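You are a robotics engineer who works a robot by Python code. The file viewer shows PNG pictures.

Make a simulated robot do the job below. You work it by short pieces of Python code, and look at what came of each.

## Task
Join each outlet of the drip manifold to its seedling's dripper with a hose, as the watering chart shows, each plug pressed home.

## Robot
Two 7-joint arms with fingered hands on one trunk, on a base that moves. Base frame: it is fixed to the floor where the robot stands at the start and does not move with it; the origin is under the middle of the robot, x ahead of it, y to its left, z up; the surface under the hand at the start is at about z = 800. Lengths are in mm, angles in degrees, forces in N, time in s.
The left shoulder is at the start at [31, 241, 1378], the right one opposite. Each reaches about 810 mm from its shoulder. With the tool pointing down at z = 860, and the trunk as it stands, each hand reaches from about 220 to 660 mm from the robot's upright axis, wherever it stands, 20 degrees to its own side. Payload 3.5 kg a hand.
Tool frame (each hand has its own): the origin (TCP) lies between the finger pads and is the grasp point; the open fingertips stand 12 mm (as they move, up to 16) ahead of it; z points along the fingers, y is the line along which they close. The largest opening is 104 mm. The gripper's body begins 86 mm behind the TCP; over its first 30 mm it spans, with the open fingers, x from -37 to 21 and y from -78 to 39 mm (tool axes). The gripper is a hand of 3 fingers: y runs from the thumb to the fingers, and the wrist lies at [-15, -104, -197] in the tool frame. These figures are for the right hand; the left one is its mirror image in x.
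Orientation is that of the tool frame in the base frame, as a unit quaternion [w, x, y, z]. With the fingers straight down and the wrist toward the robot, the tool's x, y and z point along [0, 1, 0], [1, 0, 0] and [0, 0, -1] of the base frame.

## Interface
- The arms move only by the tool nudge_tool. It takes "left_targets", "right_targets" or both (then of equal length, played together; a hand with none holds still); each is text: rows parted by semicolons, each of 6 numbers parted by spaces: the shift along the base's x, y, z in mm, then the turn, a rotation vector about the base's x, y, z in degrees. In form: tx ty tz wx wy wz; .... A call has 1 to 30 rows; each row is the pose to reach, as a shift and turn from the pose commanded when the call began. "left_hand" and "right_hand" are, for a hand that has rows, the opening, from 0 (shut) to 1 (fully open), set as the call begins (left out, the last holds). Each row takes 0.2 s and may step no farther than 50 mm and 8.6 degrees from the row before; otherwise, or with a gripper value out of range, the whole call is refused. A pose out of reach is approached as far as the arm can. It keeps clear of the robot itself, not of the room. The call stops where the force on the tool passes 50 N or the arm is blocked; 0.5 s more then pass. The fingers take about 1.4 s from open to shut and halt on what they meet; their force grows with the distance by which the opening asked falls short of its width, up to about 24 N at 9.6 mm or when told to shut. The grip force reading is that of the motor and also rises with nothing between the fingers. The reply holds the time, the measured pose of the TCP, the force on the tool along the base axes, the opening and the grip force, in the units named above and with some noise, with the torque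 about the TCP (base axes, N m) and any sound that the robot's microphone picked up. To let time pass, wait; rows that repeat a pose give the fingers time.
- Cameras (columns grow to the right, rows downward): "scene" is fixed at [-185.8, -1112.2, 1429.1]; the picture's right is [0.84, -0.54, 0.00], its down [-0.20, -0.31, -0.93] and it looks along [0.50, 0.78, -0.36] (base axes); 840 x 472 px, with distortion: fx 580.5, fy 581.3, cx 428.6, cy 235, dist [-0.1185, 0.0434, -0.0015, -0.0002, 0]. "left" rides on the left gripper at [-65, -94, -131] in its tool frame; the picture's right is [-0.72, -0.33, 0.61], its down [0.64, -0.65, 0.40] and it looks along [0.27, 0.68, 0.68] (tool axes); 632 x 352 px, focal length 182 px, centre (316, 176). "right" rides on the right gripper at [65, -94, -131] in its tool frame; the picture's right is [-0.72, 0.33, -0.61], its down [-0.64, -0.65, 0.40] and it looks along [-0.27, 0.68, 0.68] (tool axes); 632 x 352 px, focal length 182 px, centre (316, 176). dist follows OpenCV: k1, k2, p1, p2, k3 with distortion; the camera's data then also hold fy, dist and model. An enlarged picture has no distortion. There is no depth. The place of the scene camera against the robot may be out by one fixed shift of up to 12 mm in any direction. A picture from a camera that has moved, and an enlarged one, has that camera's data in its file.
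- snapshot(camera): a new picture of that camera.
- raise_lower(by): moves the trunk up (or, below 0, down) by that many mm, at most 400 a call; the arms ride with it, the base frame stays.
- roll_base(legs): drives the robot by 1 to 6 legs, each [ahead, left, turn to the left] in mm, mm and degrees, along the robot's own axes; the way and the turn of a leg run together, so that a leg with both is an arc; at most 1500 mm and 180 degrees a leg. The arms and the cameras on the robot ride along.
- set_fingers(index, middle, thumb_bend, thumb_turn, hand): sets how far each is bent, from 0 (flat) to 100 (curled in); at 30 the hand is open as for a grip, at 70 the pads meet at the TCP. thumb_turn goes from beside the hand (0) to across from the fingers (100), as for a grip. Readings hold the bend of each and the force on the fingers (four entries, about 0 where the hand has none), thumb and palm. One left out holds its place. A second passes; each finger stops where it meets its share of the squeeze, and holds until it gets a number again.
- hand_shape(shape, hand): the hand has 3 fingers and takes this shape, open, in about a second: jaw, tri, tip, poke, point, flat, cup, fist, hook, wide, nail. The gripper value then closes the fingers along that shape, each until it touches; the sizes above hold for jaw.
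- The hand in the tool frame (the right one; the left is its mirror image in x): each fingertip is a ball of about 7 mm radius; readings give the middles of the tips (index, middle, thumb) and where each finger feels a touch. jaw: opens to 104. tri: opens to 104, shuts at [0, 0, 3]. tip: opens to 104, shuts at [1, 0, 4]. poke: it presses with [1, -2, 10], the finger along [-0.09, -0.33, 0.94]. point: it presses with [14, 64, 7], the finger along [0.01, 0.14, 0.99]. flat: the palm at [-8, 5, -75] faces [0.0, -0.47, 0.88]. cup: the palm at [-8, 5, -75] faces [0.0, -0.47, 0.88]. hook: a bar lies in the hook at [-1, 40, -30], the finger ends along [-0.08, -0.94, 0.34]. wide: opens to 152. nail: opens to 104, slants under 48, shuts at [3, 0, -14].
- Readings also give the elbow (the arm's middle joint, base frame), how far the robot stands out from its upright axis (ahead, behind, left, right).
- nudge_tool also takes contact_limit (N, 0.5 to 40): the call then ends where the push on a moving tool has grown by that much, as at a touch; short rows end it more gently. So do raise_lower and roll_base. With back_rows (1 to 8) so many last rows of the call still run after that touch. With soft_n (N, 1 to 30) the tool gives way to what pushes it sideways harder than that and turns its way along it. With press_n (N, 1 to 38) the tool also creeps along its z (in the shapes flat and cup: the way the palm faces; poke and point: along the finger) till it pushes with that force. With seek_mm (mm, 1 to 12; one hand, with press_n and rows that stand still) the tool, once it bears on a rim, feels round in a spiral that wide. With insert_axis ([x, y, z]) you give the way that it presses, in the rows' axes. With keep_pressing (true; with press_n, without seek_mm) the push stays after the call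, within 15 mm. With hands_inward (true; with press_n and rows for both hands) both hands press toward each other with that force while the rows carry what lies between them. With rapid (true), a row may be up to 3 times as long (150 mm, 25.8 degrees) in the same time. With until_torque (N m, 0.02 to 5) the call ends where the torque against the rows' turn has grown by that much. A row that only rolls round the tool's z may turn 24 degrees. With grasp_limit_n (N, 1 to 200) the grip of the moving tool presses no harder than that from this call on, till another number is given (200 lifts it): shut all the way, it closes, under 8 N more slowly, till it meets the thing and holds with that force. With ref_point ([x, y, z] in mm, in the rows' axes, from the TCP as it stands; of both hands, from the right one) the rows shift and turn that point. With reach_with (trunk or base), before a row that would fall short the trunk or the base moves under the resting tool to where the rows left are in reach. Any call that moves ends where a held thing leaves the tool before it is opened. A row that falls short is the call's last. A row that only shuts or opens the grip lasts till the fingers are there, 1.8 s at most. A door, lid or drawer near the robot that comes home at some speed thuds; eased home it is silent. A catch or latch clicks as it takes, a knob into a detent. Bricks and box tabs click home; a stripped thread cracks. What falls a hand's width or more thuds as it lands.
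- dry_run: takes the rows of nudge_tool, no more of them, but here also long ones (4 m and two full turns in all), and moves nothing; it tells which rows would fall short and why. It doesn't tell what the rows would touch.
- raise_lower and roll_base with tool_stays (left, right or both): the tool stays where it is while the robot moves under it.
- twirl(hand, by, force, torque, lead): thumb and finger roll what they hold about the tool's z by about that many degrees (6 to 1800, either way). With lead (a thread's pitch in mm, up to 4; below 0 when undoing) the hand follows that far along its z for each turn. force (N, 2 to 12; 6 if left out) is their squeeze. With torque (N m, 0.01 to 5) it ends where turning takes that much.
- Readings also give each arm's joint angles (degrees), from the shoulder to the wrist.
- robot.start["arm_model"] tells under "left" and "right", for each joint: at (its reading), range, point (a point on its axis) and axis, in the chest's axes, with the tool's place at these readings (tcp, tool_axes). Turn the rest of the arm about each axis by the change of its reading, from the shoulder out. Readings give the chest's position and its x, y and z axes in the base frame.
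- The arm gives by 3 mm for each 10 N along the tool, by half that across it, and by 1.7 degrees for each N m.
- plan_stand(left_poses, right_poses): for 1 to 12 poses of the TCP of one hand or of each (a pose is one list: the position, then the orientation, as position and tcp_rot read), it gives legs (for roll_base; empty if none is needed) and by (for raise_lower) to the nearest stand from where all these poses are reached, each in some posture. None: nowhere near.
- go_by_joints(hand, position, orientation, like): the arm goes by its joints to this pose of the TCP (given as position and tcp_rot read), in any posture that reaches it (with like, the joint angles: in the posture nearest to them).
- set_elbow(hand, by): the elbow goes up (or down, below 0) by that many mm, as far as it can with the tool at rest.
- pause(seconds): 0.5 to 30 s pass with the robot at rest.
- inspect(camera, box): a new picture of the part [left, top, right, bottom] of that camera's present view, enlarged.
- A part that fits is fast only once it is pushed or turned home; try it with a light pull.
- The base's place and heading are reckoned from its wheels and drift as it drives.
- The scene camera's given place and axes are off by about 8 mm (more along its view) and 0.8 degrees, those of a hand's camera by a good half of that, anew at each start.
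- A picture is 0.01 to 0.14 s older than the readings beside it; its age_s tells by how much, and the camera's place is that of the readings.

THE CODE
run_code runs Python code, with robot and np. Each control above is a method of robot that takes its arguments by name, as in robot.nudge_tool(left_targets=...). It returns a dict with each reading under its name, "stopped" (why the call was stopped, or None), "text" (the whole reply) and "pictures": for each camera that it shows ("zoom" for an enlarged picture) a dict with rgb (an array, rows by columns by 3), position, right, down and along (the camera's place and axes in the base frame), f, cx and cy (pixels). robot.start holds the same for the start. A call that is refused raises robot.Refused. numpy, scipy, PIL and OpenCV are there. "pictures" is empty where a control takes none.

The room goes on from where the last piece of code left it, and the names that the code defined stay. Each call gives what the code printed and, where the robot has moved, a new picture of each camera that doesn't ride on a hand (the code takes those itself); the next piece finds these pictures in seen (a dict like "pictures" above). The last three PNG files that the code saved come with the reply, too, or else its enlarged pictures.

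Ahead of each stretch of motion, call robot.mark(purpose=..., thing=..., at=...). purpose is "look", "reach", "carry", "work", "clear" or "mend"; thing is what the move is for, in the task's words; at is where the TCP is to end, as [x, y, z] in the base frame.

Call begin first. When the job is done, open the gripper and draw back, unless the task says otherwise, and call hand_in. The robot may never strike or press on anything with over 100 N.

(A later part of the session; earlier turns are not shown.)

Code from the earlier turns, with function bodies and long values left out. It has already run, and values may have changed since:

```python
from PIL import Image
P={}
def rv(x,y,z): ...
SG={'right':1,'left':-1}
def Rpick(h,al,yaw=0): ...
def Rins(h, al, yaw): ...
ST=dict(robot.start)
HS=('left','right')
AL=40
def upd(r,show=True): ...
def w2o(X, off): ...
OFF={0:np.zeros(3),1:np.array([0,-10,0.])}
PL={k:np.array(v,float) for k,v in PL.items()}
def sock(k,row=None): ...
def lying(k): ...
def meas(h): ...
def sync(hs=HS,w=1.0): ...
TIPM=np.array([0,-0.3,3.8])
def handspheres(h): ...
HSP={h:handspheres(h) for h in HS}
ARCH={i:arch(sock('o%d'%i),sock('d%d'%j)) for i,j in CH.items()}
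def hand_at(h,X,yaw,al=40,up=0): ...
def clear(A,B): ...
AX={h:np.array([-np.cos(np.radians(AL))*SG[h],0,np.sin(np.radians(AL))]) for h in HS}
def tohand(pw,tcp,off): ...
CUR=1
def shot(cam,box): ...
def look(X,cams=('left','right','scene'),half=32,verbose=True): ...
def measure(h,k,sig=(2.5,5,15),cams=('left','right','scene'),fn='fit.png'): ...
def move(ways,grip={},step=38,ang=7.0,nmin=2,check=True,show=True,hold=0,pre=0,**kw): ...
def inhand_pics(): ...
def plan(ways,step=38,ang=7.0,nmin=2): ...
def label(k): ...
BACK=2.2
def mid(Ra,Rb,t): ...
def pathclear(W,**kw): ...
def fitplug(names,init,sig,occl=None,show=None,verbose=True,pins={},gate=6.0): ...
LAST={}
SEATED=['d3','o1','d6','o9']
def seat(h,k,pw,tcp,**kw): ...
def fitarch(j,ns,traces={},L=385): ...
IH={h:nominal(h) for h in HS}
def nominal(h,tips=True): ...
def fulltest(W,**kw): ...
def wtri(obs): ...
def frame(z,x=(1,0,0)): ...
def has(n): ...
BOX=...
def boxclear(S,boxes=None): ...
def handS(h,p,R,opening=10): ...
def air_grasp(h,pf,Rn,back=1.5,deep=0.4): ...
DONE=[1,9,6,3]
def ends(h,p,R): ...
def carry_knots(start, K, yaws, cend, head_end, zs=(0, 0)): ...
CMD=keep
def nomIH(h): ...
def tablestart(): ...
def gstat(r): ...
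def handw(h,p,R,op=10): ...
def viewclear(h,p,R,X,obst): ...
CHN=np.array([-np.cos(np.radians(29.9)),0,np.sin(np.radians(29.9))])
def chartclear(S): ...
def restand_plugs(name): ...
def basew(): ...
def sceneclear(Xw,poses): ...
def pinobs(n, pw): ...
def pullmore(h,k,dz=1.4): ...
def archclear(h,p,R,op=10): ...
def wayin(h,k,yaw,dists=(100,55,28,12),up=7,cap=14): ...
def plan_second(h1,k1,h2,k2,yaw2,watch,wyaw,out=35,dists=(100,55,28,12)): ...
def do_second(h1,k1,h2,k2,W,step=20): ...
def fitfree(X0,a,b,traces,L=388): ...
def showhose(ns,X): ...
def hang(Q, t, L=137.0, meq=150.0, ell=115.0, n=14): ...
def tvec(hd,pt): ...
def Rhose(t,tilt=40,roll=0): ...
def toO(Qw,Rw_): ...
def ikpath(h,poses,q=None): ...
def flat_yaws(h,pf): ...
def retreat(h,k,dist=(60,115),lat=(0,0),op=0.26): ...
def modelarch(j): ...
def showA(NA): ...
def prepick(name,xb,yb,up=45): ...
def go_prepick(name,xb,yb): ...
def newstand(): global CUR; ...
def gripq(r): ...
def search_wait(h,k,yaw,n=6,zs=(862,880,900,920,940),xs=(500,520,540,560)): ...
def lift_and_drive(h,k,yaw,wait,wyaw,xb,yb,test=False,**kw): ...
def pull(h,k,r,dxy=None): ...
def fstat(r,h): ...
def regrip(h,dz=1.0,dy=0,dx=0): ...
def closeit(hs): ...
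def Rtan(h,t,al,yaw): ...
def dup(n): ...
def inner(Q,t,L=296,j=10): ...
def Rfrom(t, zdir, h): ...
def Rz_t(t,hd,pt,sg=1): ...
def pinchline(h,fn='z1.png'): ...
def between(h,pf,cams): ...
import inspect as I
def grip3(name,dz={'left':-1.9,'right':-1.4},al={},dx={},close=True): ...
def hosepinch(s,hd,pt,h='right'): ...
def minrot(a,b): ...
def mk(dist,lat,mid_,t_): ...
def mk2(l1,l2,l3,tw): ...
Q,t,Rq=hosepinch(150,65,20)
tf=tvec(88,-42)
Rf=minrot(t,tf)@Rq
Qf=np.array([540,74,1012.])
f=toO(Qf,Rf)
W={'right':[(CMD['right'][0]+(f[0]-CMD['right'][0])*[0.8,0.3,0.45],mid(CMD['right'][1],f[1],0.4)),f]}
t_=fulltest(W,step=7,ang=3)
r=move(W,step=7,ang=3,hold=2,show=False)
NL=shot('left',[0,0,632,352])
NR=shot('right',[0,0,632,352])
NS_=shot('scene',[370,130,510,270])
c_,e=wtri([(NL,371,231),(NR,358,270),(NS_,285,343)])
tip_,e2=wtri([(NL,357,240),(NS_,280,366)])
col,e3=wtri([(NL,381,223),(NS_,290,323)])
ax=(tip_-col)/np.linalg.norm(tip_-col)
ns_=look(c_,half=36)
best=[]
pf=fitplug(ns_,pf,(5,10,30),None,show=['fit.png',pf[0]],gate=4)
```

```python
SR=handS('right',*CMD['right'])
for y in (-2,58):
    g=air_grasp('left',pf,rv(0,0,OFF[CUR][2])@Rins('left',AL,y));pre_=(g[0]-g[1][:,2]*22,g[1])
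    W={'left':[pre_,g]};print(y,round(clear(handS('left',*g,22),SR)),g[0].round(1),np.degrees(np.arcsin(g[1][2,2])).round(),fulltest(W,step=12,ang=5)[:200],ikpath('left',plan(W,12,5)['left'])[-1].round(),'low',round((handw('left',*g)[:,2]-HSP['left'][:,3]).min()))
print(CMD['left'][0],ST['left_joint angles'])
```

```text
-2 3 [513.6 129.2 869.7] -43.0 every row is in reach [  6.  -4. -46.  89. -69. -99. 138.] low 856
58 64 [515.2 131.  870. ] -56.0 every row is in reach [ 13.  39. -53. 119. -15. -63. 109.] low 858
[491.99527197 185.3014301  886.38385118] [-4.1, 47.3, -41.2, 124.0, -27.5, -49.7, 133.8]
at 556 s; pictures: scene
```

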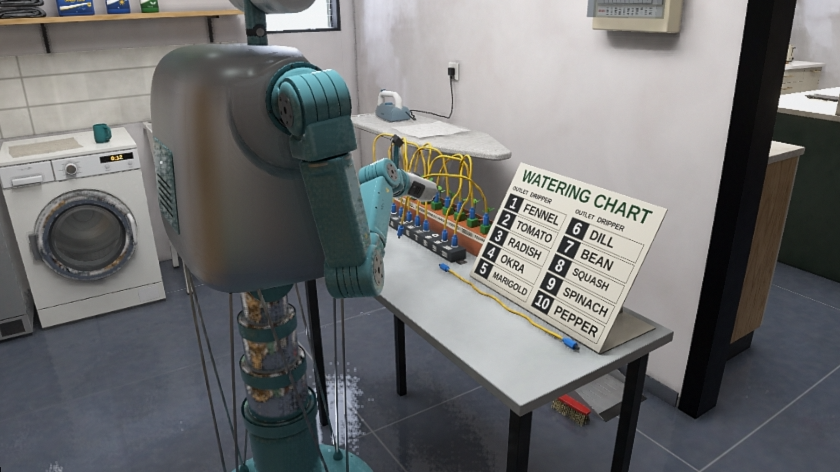

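```python
g=air_grasp('left',pf,rv(0,0,OFF[CUR][2])@Rins('left',AL,58));ao=rv(0,0,OFF[CUR][2])@pf[1][:,2];lat=g[1][:,2]-ao*(g[1][:,2]@ao);lat/=np.linalg.norm(lat)
W={'left':[(g[0]-lat*22-ao*6,g[1]),g]}
robot.mark(purpose='mend',thing='hanging plug of the hose for outlet 8',at=g[0].round().tolist())
r=move(W,grip={'left':0.22},step=9,ang=5,show=False);gstat(r);sync(w=0.5)
pf=between('left',pf,('left','right','scene'))
```

```text
[('l', [516.5, 128.8, 868.6], 0.0, 0.0, None, [0.1, 0.3, 0.6]), ('r', [538.6, 62.6, 1011.5], 0.0, 0.0, None, [-0.4, 0.4, -0.7])]
 fit d [-0.2  1.6  1.3  0.9  0.5  1.7] sd [0.1 0.2 0.2 0.5 0.7 1.5] cost 25.2 [('l1391', 90), ('r1397', 90), ('s1403', 90)]
[ 1.   0.1 -1.1] [[-0.33 -0.54  0.77]
 [ 0.86 -0.5   0.01]
 [ 0.38  0.67  0.63]] [[  0.1  18.4   4.6]
 [  8.3  -4.2 -47.4]
 [  0.1 -18.9   3. ]]
along -2.5 outward -4.3 y 0.3
at 559 s; pictures: scene, fit.png
```

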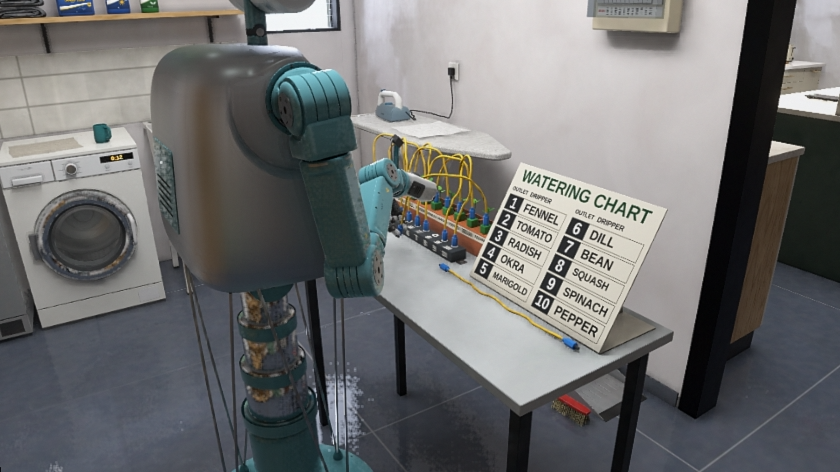

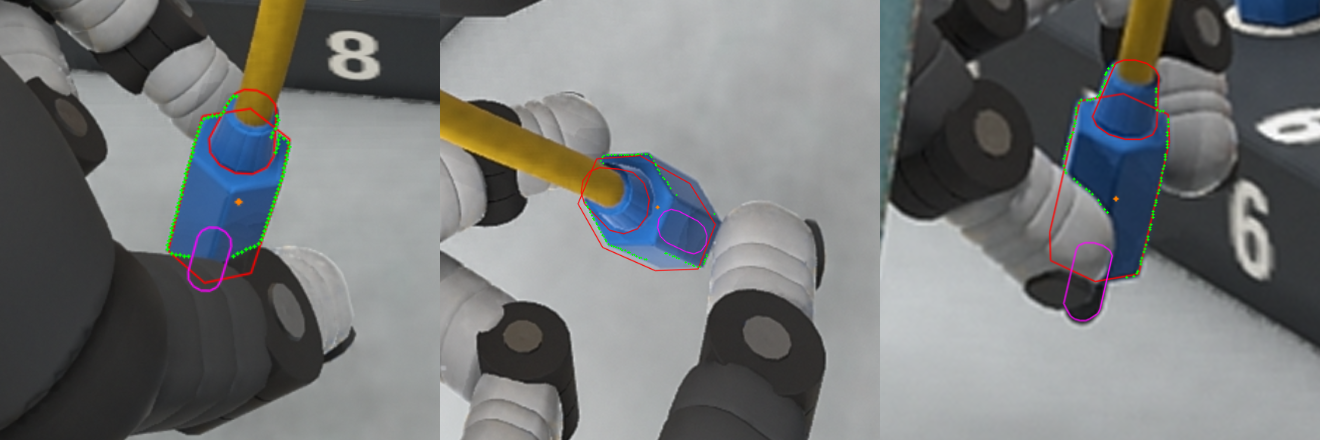

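```python
Rl_=CMD['left'][1];sh=Rl_@(AX['left']*(-2.5-1.5)+np.array([0.643*SG['left'],0,0.766])*(-4.3+0.6)+[0,0.3,0]);print(sh.round(1))
r=move({'left':[(CMD['left'][0]+sh,Rl_)]},step=4,show=False);gstat(r);sync(w=0.5)
pf=between('left',pf,('left','right','scene'))
```

```text
[-1.2  2.1  4.9]
  [('l', [515.0, 131.6, 874.6], 0.0, 0.0, None, [0.3, 0.5, -0.3]), ('r', [538.7, 62.6, 1011.5], 0.0, 0.0, None, [-0.7, -0.1, -0.9])]
 fit d [ 0.5  1.  -0.6  0.2  0.3 -1.4] sd [0.1 0.1 0.2 0.5 0.8 1.4] cost 25.2 [('l1404', 90), ('r1410', 90), ('s1416', 90)]
[3.3 0.4 7.8] [[-0.32 -0.55  0.78]
 [ 0.88 -0.48  0.02]
 [ 0.36  0.69  0.63]] [[  0.1  18.4   4.6]
 [  8.3  -4.2 -47.4]
 [  0.1 -18.9   3. ]]
along 5.0 outward 1.0 y 0.7
at 560 s; pictures: scene, fit.png
```

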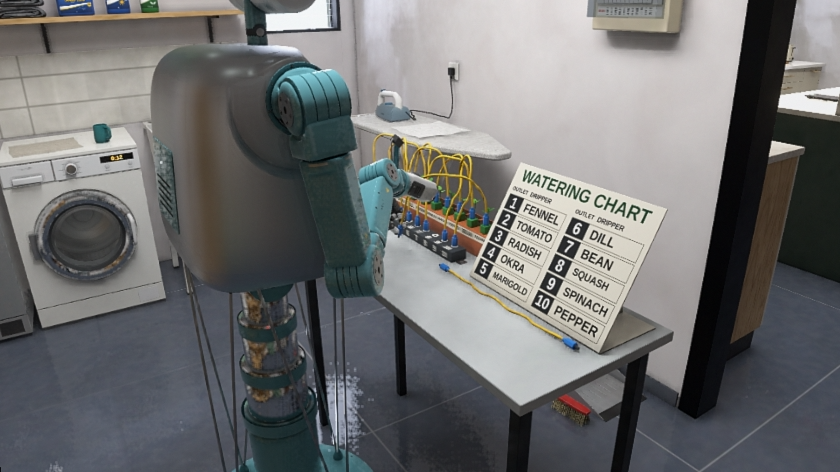

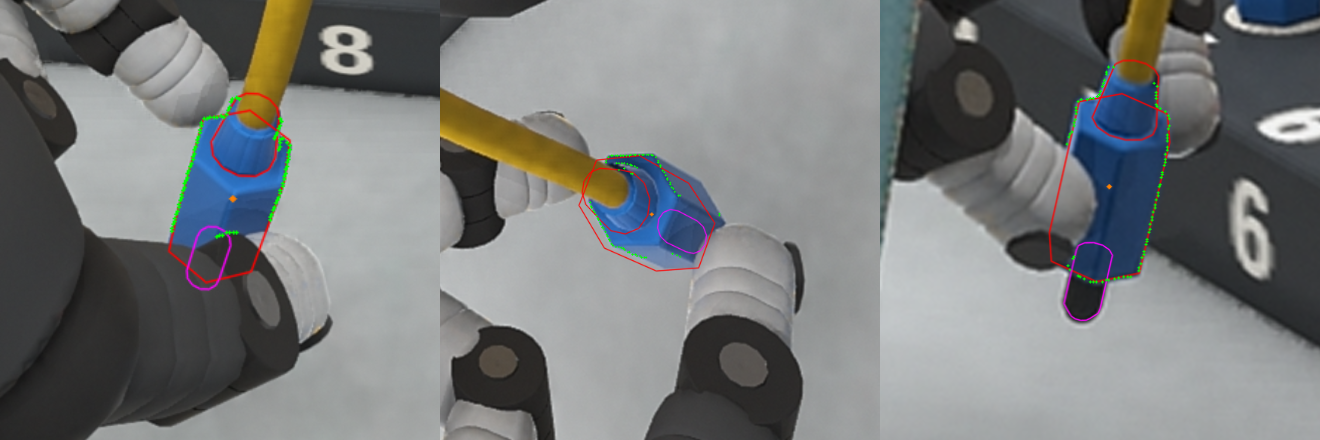

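```python
sh=Rl_@(AX['left']*2.2+np.array([0.643*SG['left'],0,0.766])*1.1+[0,0.5,0]);print(sh.round(1))
r=move({'left':[(CMD['left'][0]+sh,Rl_)]},step=4,show=False);gstat(r);sync(w=0.5)
pf=between('left',pf,('left','right','scene'))
ih=tohand(pf,meas('left'),OFF[CUR]);T=np.array(ST['left_fingertips']);dd=ih[0]-(T[0]+T[2])/2;ow=dd@np.array([0.643*SG['left'],0,0.766]);al_=dd@AX['left']
if -2.0<ow<0.9 and -0.5<al_<4.5:
    q=closeit(['left']);inhand_pics()
```

```text
[ 0.8 -0.1 -2.4]
  [('l', [516.3, 134.5, 869.7], 0.0, 0.0, None, [-0.1, 0.1, -0.4]), ('r', [538.6, 62.6, 1011.5], 0.0, 0.1, None, [-0.2, -0.2, 0.0])]
 fit d [ 0.1  0.3 -0.1 -0.1 -0.3 -0.7] sd [0.1 0.1 0.2 0.5 0.8 1.3] cost 27.3 [('l1417', 90), ('r1423', 90), ('s1429', 90)]
[ 0.7 -0.8  4.8] [[-0.31 -0.55  0.78]
 [ 0.88 -0.47  0.01]
 [ 0.36  0.69  0.63]] [[  0.1  18.4   4.6]
 [  8.3  -4.2 -47.4]
 [  0.1 -18.9   3. ]]
along 1.1 outward 0.4 y -0.5
 grip [('left', 7.7, 21.3, 21.7, [-1.3, 9.7, 4.1], [0.9, -12.7, 2.1]), ('right', 0.1, 0.1, 0.0, [1.8, 3.7, 4.0], [0.4, -8.7, 2.7])]
  [('l', [516.3, 134.5, 869.8], 21.3, 21.7, [[-1.6, 5.9, 5.2], None, [-1.2, -9.4, 3.8]], [0.5, 1.1, 0.0]), ('r', [538.6, 62.6, 1011.6], 0.1, 0.0, None, [0.7, -0.6, -1.4])]
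 quality {'left': np.True_, 'right': False} [[67.0, 99.0, 65.0, 100.0], [70.0, 100.0, 69.0, 100.0]]
at 562 s; pictures: scene, fit.png, ih.png
```

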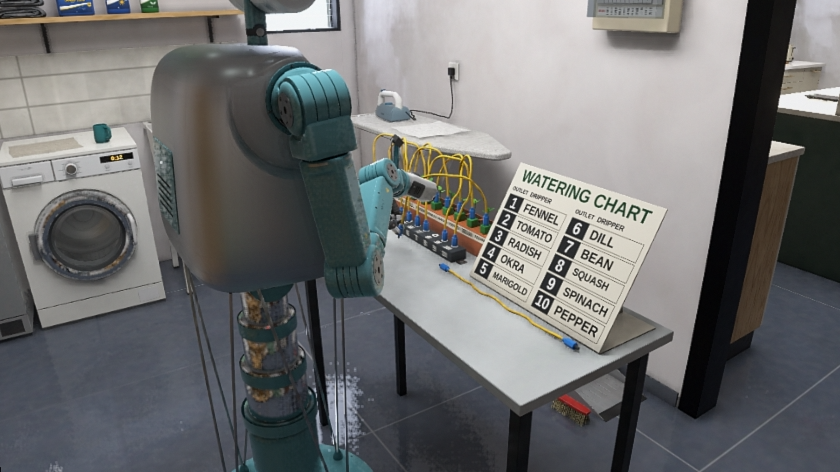

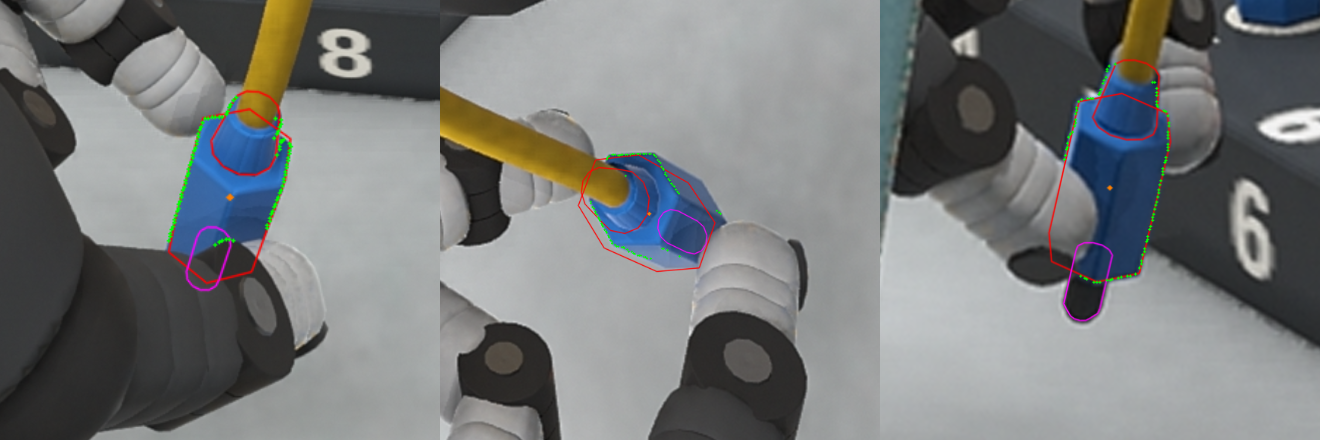

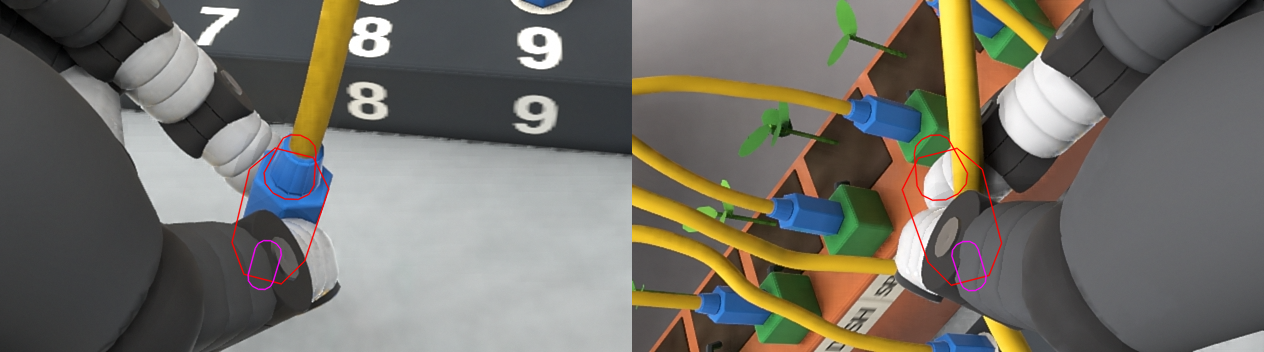

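```python
off=OFF[CUR];ih=tohand(pf,meas('left'),off);nm=nominal('left');IH['left']=(np.array([ih[0][0],nm[0][1],ih[0][2]]),nm[1])
w2=wayin('left','o8',12,dists=(60,28,12));p,R=w2[-1];SLh=handS('left',p,R);X=sock('o8')+[0,0,8];res=[]
OB=[SLh]+[np.c_[w2o(ARCH[j][:,:3],off),ARCH[j][:,3]] for j in (9,10)]
for x in (490,520,550):
  for y in (-50,-20,10):
    for z in (865,890,920):
      for wy in (45,60,75):
        Rw=rv(0,0,off[2])@Rins('right',AL,wy);wp=w2o([x,y,z],off)[0];So=handS('right',wp,Rw,26)
        hc=clear(SLh,So)
        if hc<30: continue
        ang,dist,vc=viewclear('right',wp,Rw,w2o(X,off)[0],OB+[So[:46]]);sc=sceneclear(X,{'right':(wp,Rw)})['right']
        res.append((min(min(vc),5)*1.5+min(sc,14)-0.1*max(ang-40,0)-0.02*dist,(x,y,z,wy),round(hc),ang,dist,vc,sc))
res.sort(key=lambda t:-t[0]);[print(t[1:]) for t in res[:6]]
x,y,z,wy=res[0][1];Rw=rv(0,0,off[2])@Rins('right',AL,wy);wp=w2o([x,y,z],off)[0];cr=CMD['right'];cl=CMD['left']
b1=cr[0]-cr[1][:,2]*35;b2=cr[0]-cr[1][:,2]*80-[0,0,25]
W={'right':[(b1,cr[1]),(b2,mid(cr[1],Rw,0.3)),(wp,Rw)]+[(wp,Rw)]*3,'left':[cl,(cl[0]+(w2[0][0]-cl[0])*0.15,mid(cl[1],w2[0][1],0.15))]+w2}
pathclear(W);print(fulltest(W,step=20,ang=6))
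```

```text
s 60 lat 0 clr 47;  s 28 lat 0 clr 25;  s 12 lat 0 clr 20;
((550, 10, 920, 75), 52, 22, 321, [-1, 29, 69, 40], 13)
((550, -20, 920, 75), 78, 26, 337, [2, 27, 64, 49], 8)
((520, 10, 920, 75), 42, 19, 339, [1, 31, 71, 42], 9)
((490, -50, 865, 45), 57, 43, 331, [9, 31, 71, 75], 3)
((550, -50, 920, 75), 100, 30, 354, [4, 24, 60, 55], 4)
((520, -20, 920, 75), 68, 23, 354, [3, 28, 67, 48], 5)
 clearance {'right': (np.float64(59.6), 10, [548.0, -1.0, 920.0]), 'left': (np.float64(13.5), 7, [621.0, 125.0, 864.0]), 'hands': 57}
every row is in reach
at 562 s; pictures: scene
```

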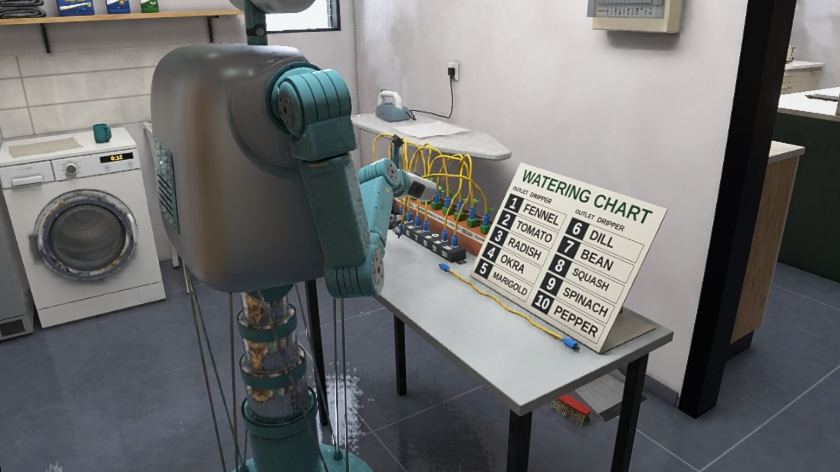

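```python
Rw=mid(cr[1],rv(0,0,off[2])@Rins('right',AL,62),0.7);wp=w2o([490,-35,985],off)[0]
print(sceneclear(X,{'right':(wp,Rw)}),viewclear('right',wp,Rw,w2o(X,off)[0],OB))
W={'right':[(b1,cr[1]),(cr[0]-cr[1][:,2]*80-[0,0,12],mid(cr[1],Rw,0.5)),(wp,Rw)]+[(wp,Rw)]*3,'left':[cl,(cl[0]+(w2[0][0]-cl[0])*0.2,mid(cl[1],w2[0][1],0.2))]+w2}
o=pathclear(W);t_=fulltest(W,step=16,ang=5.5);print(t_);assert 'short' not in t_ and o['hands']>22
robot.mark(purpose='carry',thing='hose plug to '+label('o8'),at=w2[-1][0].round().tolist())
r=move(W,grip={'right':0.24},pre=2,step=16,ang=5.5,show=False);gstat(r);sync(w=0.5)
if not r['bad']: pw,tcp,ns=measure('left','o8',sig=(3,7,20))
NL=shot('left',[0,0,632,352]);NR=shot('right',[0,0,632,352]);Image.fromarray(np.hstack([P[NL]['rgb'],P[NR]['rgb']])).save('t1.png')
```

```text
{'right': 38} (25, 419, [-1, 31, 70])
 clearance {'right': (np.float64(89.4), 10, [537.0, 58.0, 1012.0]), 'left': (np.float64(13.5), 7, [621.0, 125.0, 864.0]), 'hands': 59}
every row is in reach
  [('l', [619.5, 123.1, 864.8], 21.2, 21.5, [[-0.5, 6.9, 4.3], None, [-1.1, -8.7, 2.9]], [-0.4, 0.0, -0.5]), ('r', [485.8, -41.3, 984.9], 0.1, 0.0, None, [-0.3, -0.2, -0.3])]
 reg left [0.0, 0.0, 0.0, 0.0, 0.0, 0.0] 0 0.0
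 reg right [-0.0, -0.0, -0.0, 0.0, -0.0, 0.0] 1 0.02
 reg scene [0.0, 0.0, 0.0, 0.0, 0.0, 0.0] 0 0.0
 fit d [  0.4  -0.7   0.4   1.5  -0.1 -23.7] sd [0.4 0.5 0.3 1.4 1.9 1.5] cost 23.9 [('l1432', 90), ('r1438', 90), ('s1444', 90)]
 tip-socket [-1.66 -1.59  8.39] axis tilt [-1.5 -0.2]
 in hand [ 0.1 -2.1  5. ] [ 0.782 -0.007  0.623] tcp [619.8 124.3 865.2] cmd [620.5 124.7 864.7]
at 567 s; pictures: scene, fit.png, t1.png
```

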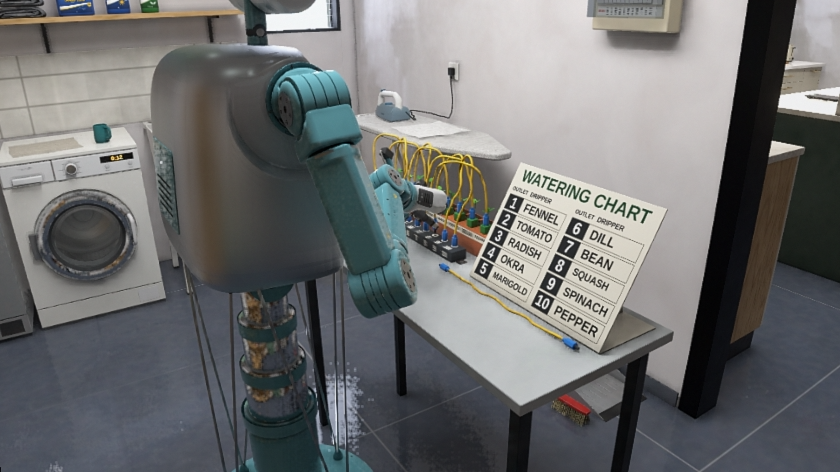

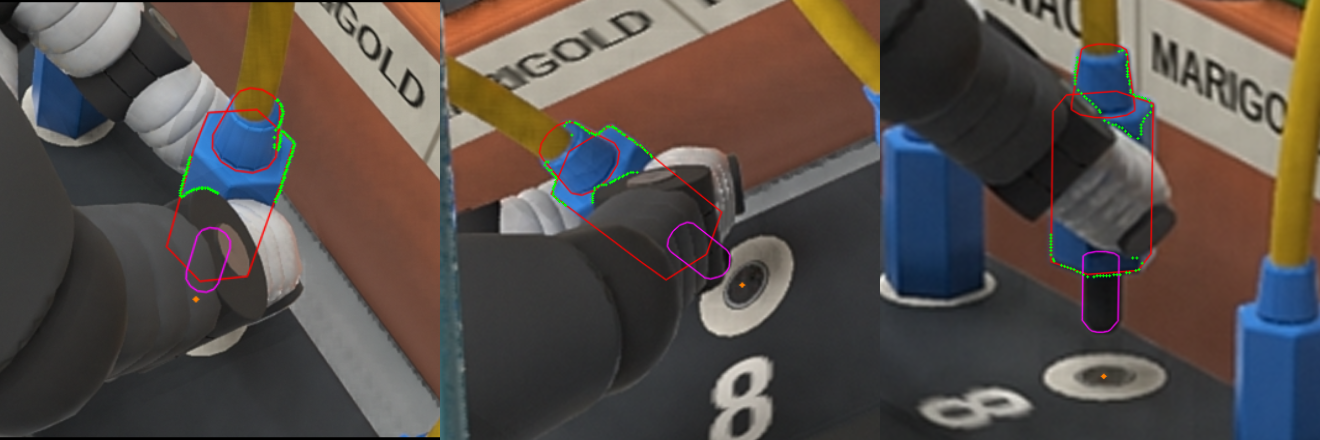

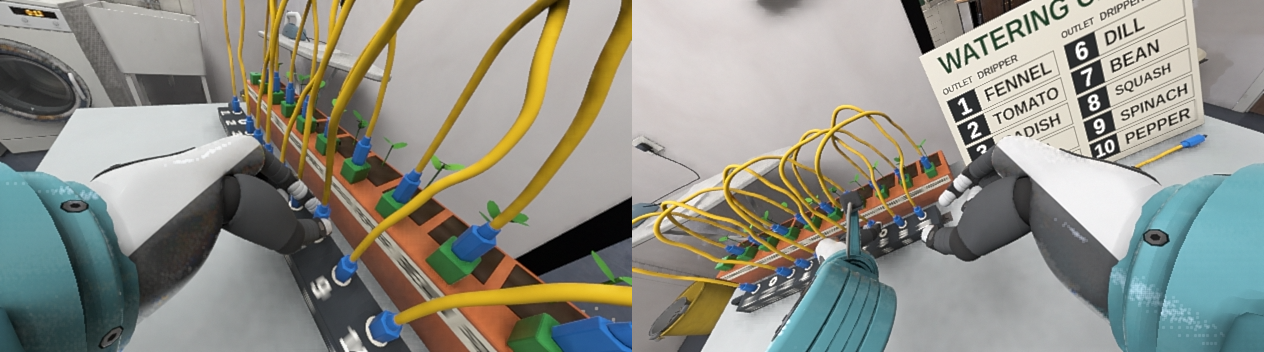

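```python
good,pw,tcp,r=seat('left','o8',pw,tcp)
```

```text
! heard: snap
 press left o8 snap True F [-3.8, 2.5, 19.3] z 843.1 cmd 833.7 None
 pull F [-3.8, -1.8, 1.1] z 845.8 []
 pull2 F [-2.6, -0.7, -0.1] z 846.1 []
 reg left [0.0, 0.0, 0.0, 0.0, 0.0, 0.0] 0 0.0
 reg right [-0.0, -0.0, -0.0, 0.0, -0.0, 0.0] 1 0.02
 reg scene [0.0, 0.0, 0.0, 0.0, 0.0, 0.0] 0 0.0
 fit d [ 1.  -0.2  0.3  0.2 -0.2  7.9] sd [0.4 0.5 0.3 1.5 1.5 2.2] cost 24.6 [('l1447', 90), ('r1453', 90), ('s1459', 79)]
 tip-socket [ -0.21  -0.43 -10.2 ] axis tilt [-0.6 -0.3]
 in hand [-0.7 -2.   5.6] [ 0.783 -0.012  0.621] tcp [619.9 125.6 846.3] cmd [621.2 126.  848.2]
 NOT CONFIRMED
at 572 s; pictures: scene, fit.png
```

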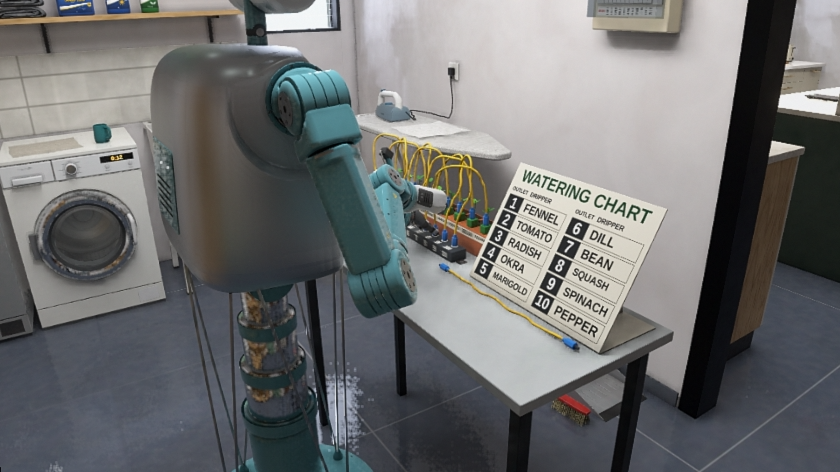

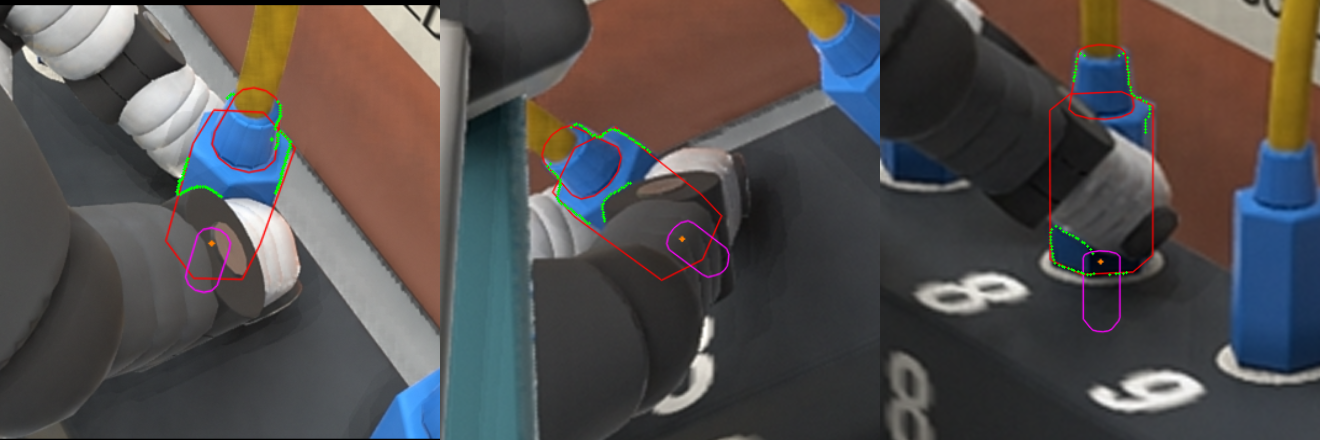

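```python
good,pw,tcp,r=pullmore('left','o8',dz=1.8)
```

```text
pull F [-2.4, -2.3, -1.1] z 846.0 []
 reg left [0.0, 0.0, 0.0, 0.0, 0.0, 0.0] 0 0.0
 reg right [-0.1, -0.1, -0.0, 0.0, -0.0, 0.0] 1 0.05
 reg scene [0.0, 0.0, 0.0, 0.0, 0.0, 0.0] 0 0.0
 fit d [ 0.2  0.4 -1.4  0.8  0.4  7.1] sd [0.4 0.5 0.3 1.3 1.7 3.2] cost 29.1 [('l1460', 90), ('r1466', 90), ('s1472', 90)]
 tip-socket [ -0.23  -0.46 -10.06] axis tilt [-1.5 -0. ]
 in hand [ 0.3 -1.6  6.7] [ 0.793 -0.008  0.61 ] tcp [620.  125.1 847.9] cmd [621.2 126.  850. ]
 NOT CONFIRMED
at 573 s; pictures: scene, fit.png
```

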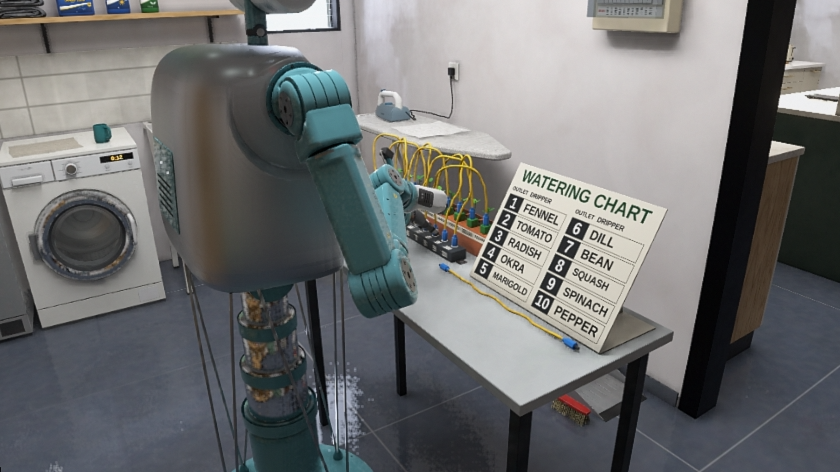

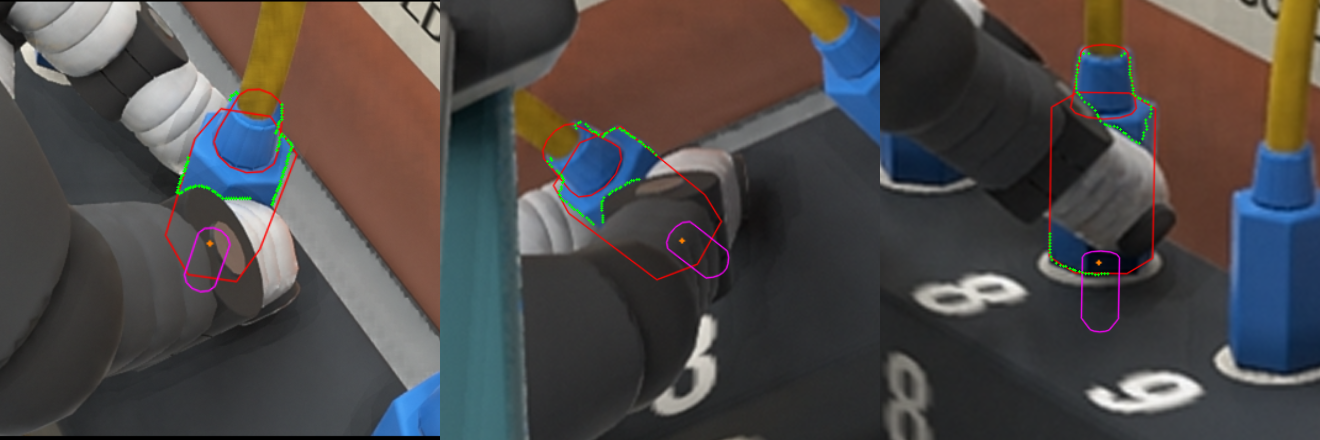

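```python
print(r.get('left_mean force'))
r=upd(robot.pause(seconds=0.5),False);print(r['left_mean force'],r['left_position'],r['left_wrist_force'])
```

```text
[-1.75, -2.18, -1.57]
[-1.78, -2.54, -2.07] [621.2, 125.9, 846.0] [-1.8, -3.0, -2.7]
at 574 s; pictures: scene
```

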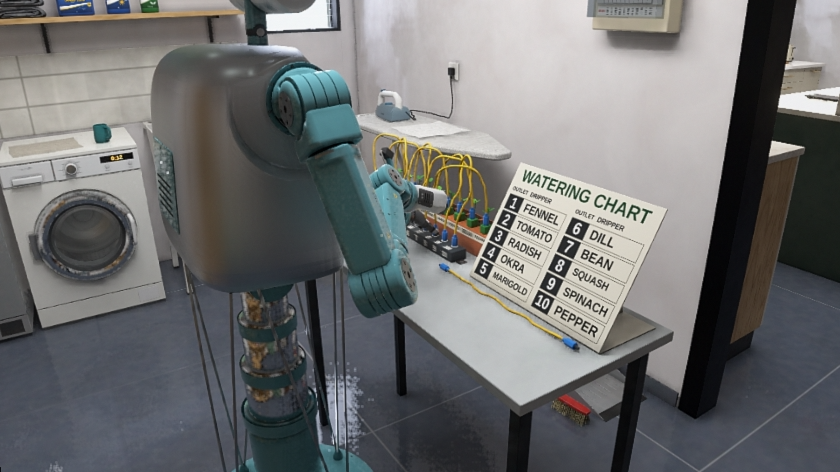

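```python
SEATED.append('o8')
retreat('left','o8',dist=(60,110),lat=(0,-8),op=0.22)
NA=[shot('left',[0,0,632,352]),shot('right',[0,0,632,352]),shot('scene',[340,110,520,240])]
modelarch(8);DONE.append(8);showA(NA)
```

```text
clearance {'left': (np.float64(13.0), 7, [619.0, 126.0, 852.0]), 'right': (np.float64(136.8), 10, [487.0, -43.0, 985.0]), 'hands': 61}
every row is in reach
  [('l', [515.6, 157.2, 871.9], 0.1, 0.0, None, [-0.7, 0.3, 0.1]), ('r', [487.1, -42.8, 985.2], 0.1, 0.0, None, [0.7, -1.2, 0.4])]
at 577 s; pictures: scene, a1.png, a2.png
```

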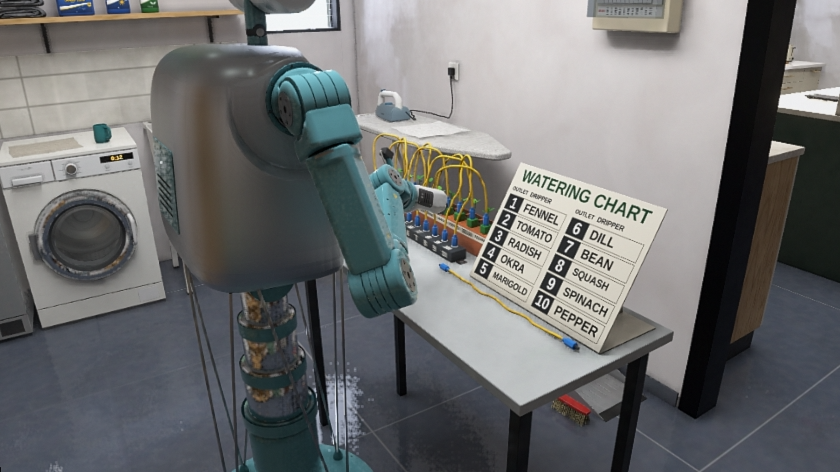

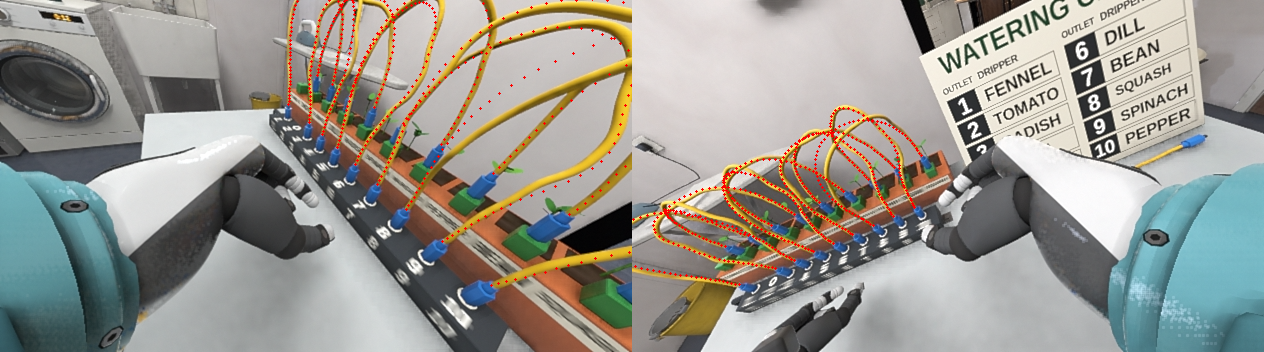

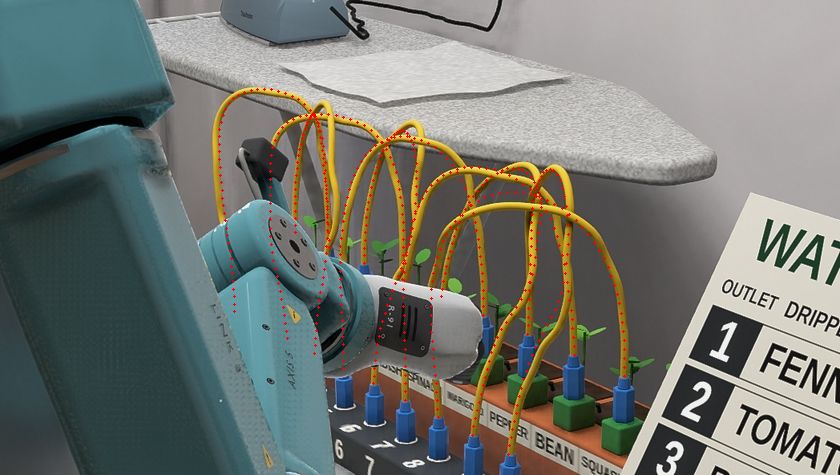

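```python
fitarch(8,NA,L=392)
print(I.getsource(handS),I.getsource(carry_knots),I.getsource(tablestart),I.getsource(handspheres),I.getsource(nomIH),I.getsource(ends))
print(SG,AX,TIPM,CHN)
for h in HS:
  for al in (40,35,30,25):
    row=[]
    for ro in (0,4,8):
        c,Rp=lying('B5'+h[0]);R=rv(0,-ro,0)@Rpick(h,al,PL['B5'+h[0]][2]+90*SG[h]);p=c-Rp[:,2]*BACK-R@TIPM
        S=handS(h,p,R,19);d=(S[:,:3]-[579,0,804.5])@CHN-S[:,3];i=d.argmin();row.append((ro,round(chartclear(S),1),i,S[i].round().tolist()))
    print(h,al,row)
n1=shot('scene',[520,300,640,380]);Image.fromarray(np.asarray(P[n1]['rgb'])).save('z1.png')
```

```text
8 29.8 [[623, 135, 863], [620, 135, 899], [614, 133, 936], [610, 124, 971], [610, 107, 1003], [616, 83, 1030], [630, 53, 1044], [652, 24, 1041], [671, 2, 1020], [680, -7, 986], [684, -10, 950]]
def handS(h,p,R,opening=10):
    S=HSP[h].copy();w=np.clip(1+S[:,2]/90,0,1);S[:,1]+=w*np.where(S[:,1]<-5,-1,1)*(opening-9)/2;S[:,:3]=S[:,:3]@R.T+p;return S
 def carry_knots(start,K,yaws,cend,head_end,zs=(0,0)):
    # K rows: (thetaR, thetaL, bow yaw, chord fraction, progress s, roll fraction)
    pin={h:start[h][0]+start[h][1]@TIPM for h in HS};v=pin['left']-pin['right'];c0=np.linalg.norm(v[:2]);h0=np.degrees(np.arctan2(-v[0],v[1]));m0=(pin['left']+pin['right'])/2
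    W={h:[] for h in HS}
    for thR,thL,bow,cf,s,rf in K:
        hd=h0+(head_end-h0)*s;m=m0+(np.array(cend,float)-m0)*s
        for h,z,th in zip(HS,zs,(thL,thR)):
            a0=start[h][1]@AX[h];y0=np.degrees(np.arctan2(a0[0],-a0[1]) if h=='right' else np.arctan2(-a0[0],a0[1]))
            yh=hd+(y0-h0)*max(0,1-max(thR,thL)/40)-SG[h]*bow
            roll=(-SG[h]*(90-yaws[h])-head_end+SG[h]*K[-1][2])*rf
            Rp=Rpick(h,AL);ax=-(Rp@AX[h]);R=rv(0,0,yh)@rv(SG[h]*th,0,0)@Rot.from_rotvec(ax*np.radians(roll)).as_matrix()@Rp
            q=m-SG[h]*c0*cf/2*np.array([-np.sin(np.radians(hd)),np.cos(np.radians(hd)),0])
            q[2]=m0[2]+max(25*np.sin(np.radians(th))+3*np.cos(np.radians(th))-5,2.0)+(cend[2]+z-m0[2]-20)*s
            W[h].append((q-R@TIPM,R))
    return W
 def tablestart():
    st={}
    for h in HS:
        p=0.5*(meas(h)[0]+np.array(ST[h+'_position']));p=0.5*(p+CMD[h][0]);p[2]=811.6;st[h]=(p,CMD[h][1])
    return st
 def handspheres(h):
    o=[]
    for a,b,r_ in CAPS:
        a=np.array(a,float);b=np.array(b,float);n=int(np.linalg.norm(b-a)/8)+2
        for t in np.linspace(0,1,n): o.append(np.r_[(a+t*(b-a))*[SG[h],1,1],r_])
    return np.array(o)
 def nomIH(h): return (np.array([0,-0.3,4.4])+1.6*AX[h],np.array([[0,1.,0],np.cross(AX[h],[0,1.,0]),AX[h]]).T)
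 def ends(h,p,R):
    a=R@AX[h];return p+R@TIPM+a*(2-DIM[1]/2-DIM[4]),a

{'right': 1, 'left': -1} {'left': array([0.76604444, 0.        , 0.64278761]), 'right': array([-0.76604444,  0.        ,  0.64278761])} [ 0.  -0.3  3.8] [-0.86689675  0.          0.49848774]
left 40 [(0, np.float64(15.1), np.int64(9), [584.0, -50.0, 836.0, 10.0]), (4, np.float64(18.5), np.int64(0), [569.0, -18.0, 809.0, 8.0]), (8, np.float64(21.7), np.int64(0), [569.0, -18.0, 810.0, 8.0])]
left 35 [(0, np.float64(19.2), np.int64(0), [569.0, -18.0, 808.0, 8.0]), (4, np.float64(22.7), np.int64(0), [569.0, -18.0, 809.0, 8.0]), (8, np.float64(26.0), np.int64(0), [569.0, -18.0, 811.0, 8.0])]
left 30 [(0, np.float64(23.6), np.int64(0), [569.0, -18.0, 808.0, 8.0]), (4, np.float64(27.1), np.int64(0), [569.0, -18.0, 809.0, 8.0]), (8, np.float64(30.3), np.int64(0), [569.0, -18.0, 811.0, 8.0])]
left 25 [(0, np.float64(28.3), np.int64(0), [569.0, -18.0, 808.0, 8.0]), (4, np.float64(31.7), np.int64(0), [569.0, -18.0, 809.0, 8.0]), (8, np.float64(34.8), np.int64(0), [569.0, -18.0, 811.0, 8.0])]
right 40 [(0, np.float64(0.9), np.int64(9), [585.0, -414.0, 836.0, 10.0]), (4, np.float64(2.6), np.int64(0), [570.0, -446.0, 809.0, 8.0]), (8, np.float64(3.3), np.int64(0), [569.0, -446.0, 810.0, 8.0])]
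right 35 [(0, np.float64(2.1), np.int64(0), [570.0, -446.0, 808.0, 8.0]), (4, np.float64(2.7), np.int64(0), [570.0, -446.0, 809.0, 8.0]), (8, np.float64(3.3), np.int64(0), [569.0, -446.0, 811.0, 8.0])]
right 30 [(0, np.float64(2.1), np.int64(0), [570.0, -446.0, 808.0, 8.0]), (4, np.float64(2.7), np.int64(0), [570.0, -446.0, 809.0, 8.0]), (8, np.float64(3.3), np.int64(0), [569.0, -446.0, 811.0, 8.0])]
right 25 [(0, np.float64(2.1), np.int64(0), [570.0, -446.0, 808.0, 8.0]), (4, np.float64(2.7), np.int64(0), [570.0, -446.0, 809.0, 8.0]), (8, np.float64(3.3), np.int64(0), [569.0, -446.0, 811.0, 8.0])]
at 577 s; pictures: z1.png
```

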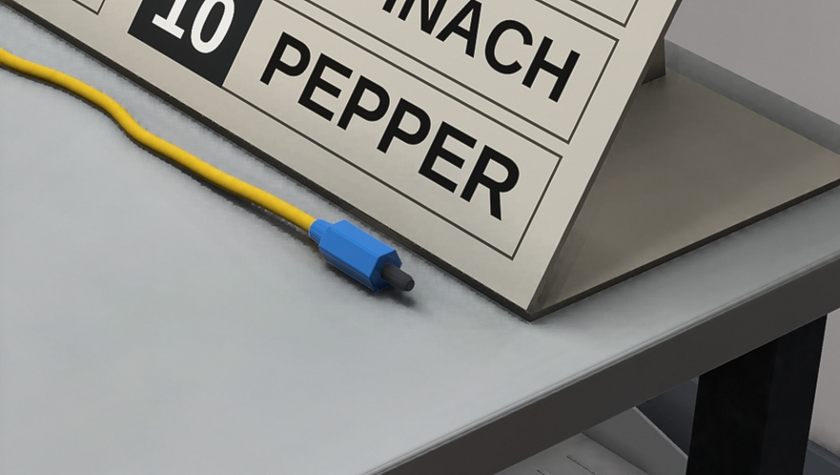

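```python
ROLL={'left':-2.5,'right':0.0};ALS={'left':40,'right':36}
def grasp_pose(h,k,off,dz=0.5,back=1.5,al=None):
    c,Rp=lying(k);c=w2o(c-Rp[:,2]*back,off)[0];yaw=PL[k][2]+off[2]+90*SG[h]
    R=rv(0,-ROLL[h],0)@Rpick(h,ALS[h] if al is None else al,yaw);return c+[0,0,dz]-R@TIPM,R
for y in (0,5,10,15,20):
    S=hand_at('right',sock('o2'),y,up=2);print('o2 right',y,[(j,round(clear(S,ARCH[j]))) for j in (1,3,4)])
for y in (30,40,50,60,70):
    S=hand_at('left',sock('d1'),y,up=2);print('d1 left',y,[(j,round(clear(S,ARCH[j]))) for j in (1,3)],round(boxclear(S,BOX[:2]+BOX[13:])))
print('o2 first');search_wait('right','o2',10)
print('d1 first');search_wait('left','d1',50,xs=(520,540,560))
print(ARCH[1][:60:6,:3].round().astype(int).tolist())
print(ST['left_joint angles'],ST['right_joint angles'])
```

```text
o2 right 0 [(1, 12), (3, 19), (4, 55)]
o2 right 5 [(1, 15), (3, 16), (4, 51)]
o2 right 10 [(1, 17), (3, 12), (4, 47)]
o2 right 15 [(1, 18), (3, 9), (4, 43)]
o2 right 20 [(1, 19), (3, 6), (4, 40)]
d1 left 30 [(1, 3), (3, 66)] 8
d1 left 40 [(1, 12), (3, 84)] 6
d1 left 50 [(1, 21), (3, 103)] 5
d1 left 60 [(1, 30), (3, 120)] 4
d1 left 70 [(1, 38), (3, 128)] 2
o2 first
([500.0, 556.0, 862.0], 60, 190, 31, 321, [9, 64], 41)
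([500.0, 581.0, 862.0], 50, 211, 39, 324, [9, 73], 46)
([520.0, 594.0, 862.0], 60, 214, 38, 327, [9, 72], 66)
([500.0, 581.0, 862.0], 60, 212, 35, 334, [9, 69], 63)
([520.0, 571.0, 862.0], 60, 193, 34, 314, [8, 67], 45)
([520.0, 594.0, 862.0], 50, 212, 43, 316, [8, 75], 48)
d1 first
([560.0, 395.0, 862.0], 40, 49, 41, 264, [11, 77], 100)
([560.0, 367.0, 880.0], 40, 32, 44, 281, [10, 78], 118)
([560.0, 367.0, 862.0], 40, 42, 46, 274, [11, 80], 124)
([540.0, 421.0, 862.0], 40, 74, 36, 275, [12, 74], 85)
([540.0, 421.0, 880.0], 40, 67, 34, 282, [10, 71], 81)
([560.0, 395.0, 862.0], 30, 59, 45, 253, [10, 79], 81)
[[623, 457, 863], [626, 465, 902], [629, 479, 939], [633, 492, 977], [635, 494, 1016], [645, 475, 1048], [666, 443, 1054], [684, 415, 1035], [687, 403, 998], [685, 398, 958]]
[1.6, 16.3, -46.7, 110.0, -49.8, -83.9, 143.4] [7.9, 29.6, -49.2, 135.0, -16.5, -66.3, 121.1]
at 577 s; pictures: none, as the robot has not moved
```

```python
def prepick(name,xb,yb,up=45):
    keep=OFF[CUR];bw=basew();sh=rv(0,0,keep[2])@np.r_[bw[:2]-[xb,yb],0];ov=keep+[sh[0],sh[1],0]
    return {h:(lambda g:(g[0]+[-30,0,up],g[1]))(grasp_pose(h,name+h[0],ov,dz=0,back=BACK)) for h in HS}
def driveclear(PP,xb,yb,op=22):
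    bw=basew();AR=np.vstack([ARCH[j] for j in DONE])
    for h in HS:
        S0=handw(h,*PP[h],op);cl=[]
        for s in np.linspace(0,1,45):
            S=S0.copy();S[:,:2]+=s*(np.array([xb,yb])-bw[:2]);cl.append((clear(S,AR),chartclear(S),boxclear(S,BOX[:2])))
        print(h,'arches/chart/manifold',np.array(cl).min(0).round())
PP=prepick('B5',96,-225);driveclear(PP,96,-225)
W={}
for h in HS:
    c=CMD[h];m=c[0]+0.4*(PP[h][0]-c[0]);m[0]=min(m[0],520);W[h]=[(m,mid(c[1],PP[h][1],0.35)),PP[h]]
pathclear(W);print(fulltest(W,step=36,ang=7.5));print([round(min(chartclear(handw(h,*p,22)) for p in plan(W,12,3)[h])) for h in HS])
for h in HS: print(ikpath(h,plan(W,12,3)[h])[-1].round())
```

```text
left arches/chart/manifold [44. 56. 43.]
right arches/chart/manifold [181.  49. 158.]
 clearance {'left': (np.float64(47.0), 8, [526.0, 189.0, 857.0]), 'right': (np.float64(136.8), 10, [487.0, -45.0, 984.0]), 'hands': 96}
every row is in reach
[213, 49]
[  34.   21.  -67.  100.  -14. -104.   41.]
[  41.   33.  -77.  108.   -4. -104.   57.]
at 577 s; pictures: scene
```

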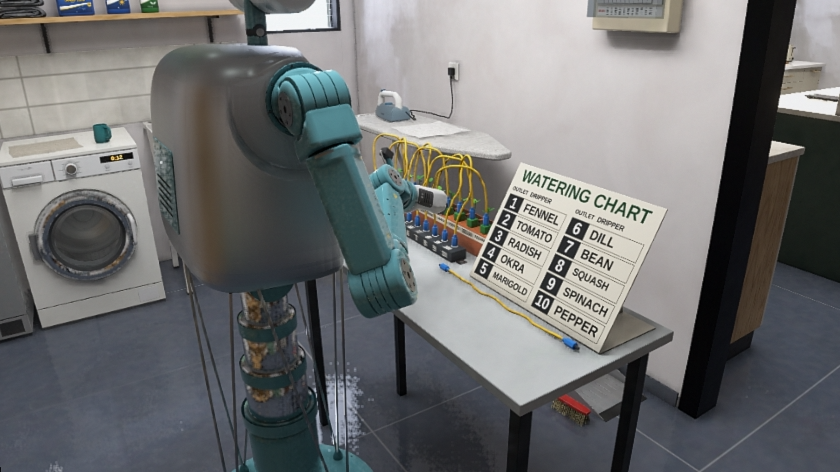

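```python
go_prepick('B5',96,-225)
restand_plugs('B5')
```

```text
clearance {'left': (np.float64(47.0), 8, [526.0, 189.0, 857.0]), 'right': (np.float64(136.8), 10, [487.0, -45.0, 984.0]), 'hands': 96}
every row is in reach
[34.1, 21.4, -67.1, 100.4, -14.3, -103.8, 41.4] [40.3, 32.8, -76.1, 108.0, -4.4, -103.2, 56.4] [477.0, 240.0, 393.0, 445.0]
leg [-7, -220, 0]
[88.6, -223.5, 0.4] None
 locate B5l [550.5 -12.8  90.9] d [-2.3  3.1  0.7] cost 3.8
 locate B5r [ 553.3 -445.7  -89.7] d [0.1 2.5 0.7] cost 3.2
 locate B5l [550.4 -12.8  90.9] d [-0.  0. -0.] cost 3.3
 locate B5r [ 553.3 -445.8  -89.8] d [-0.  -0.  -0.2] cost 3.4
 OFF [ 0.94 -8.82 -1.18] {'left': array([-0.4,  0.3,  0.5]), 'right': array([ 0.4, -0.3,  0.3])}
at 583 s; pictures: scene, loc.png
```

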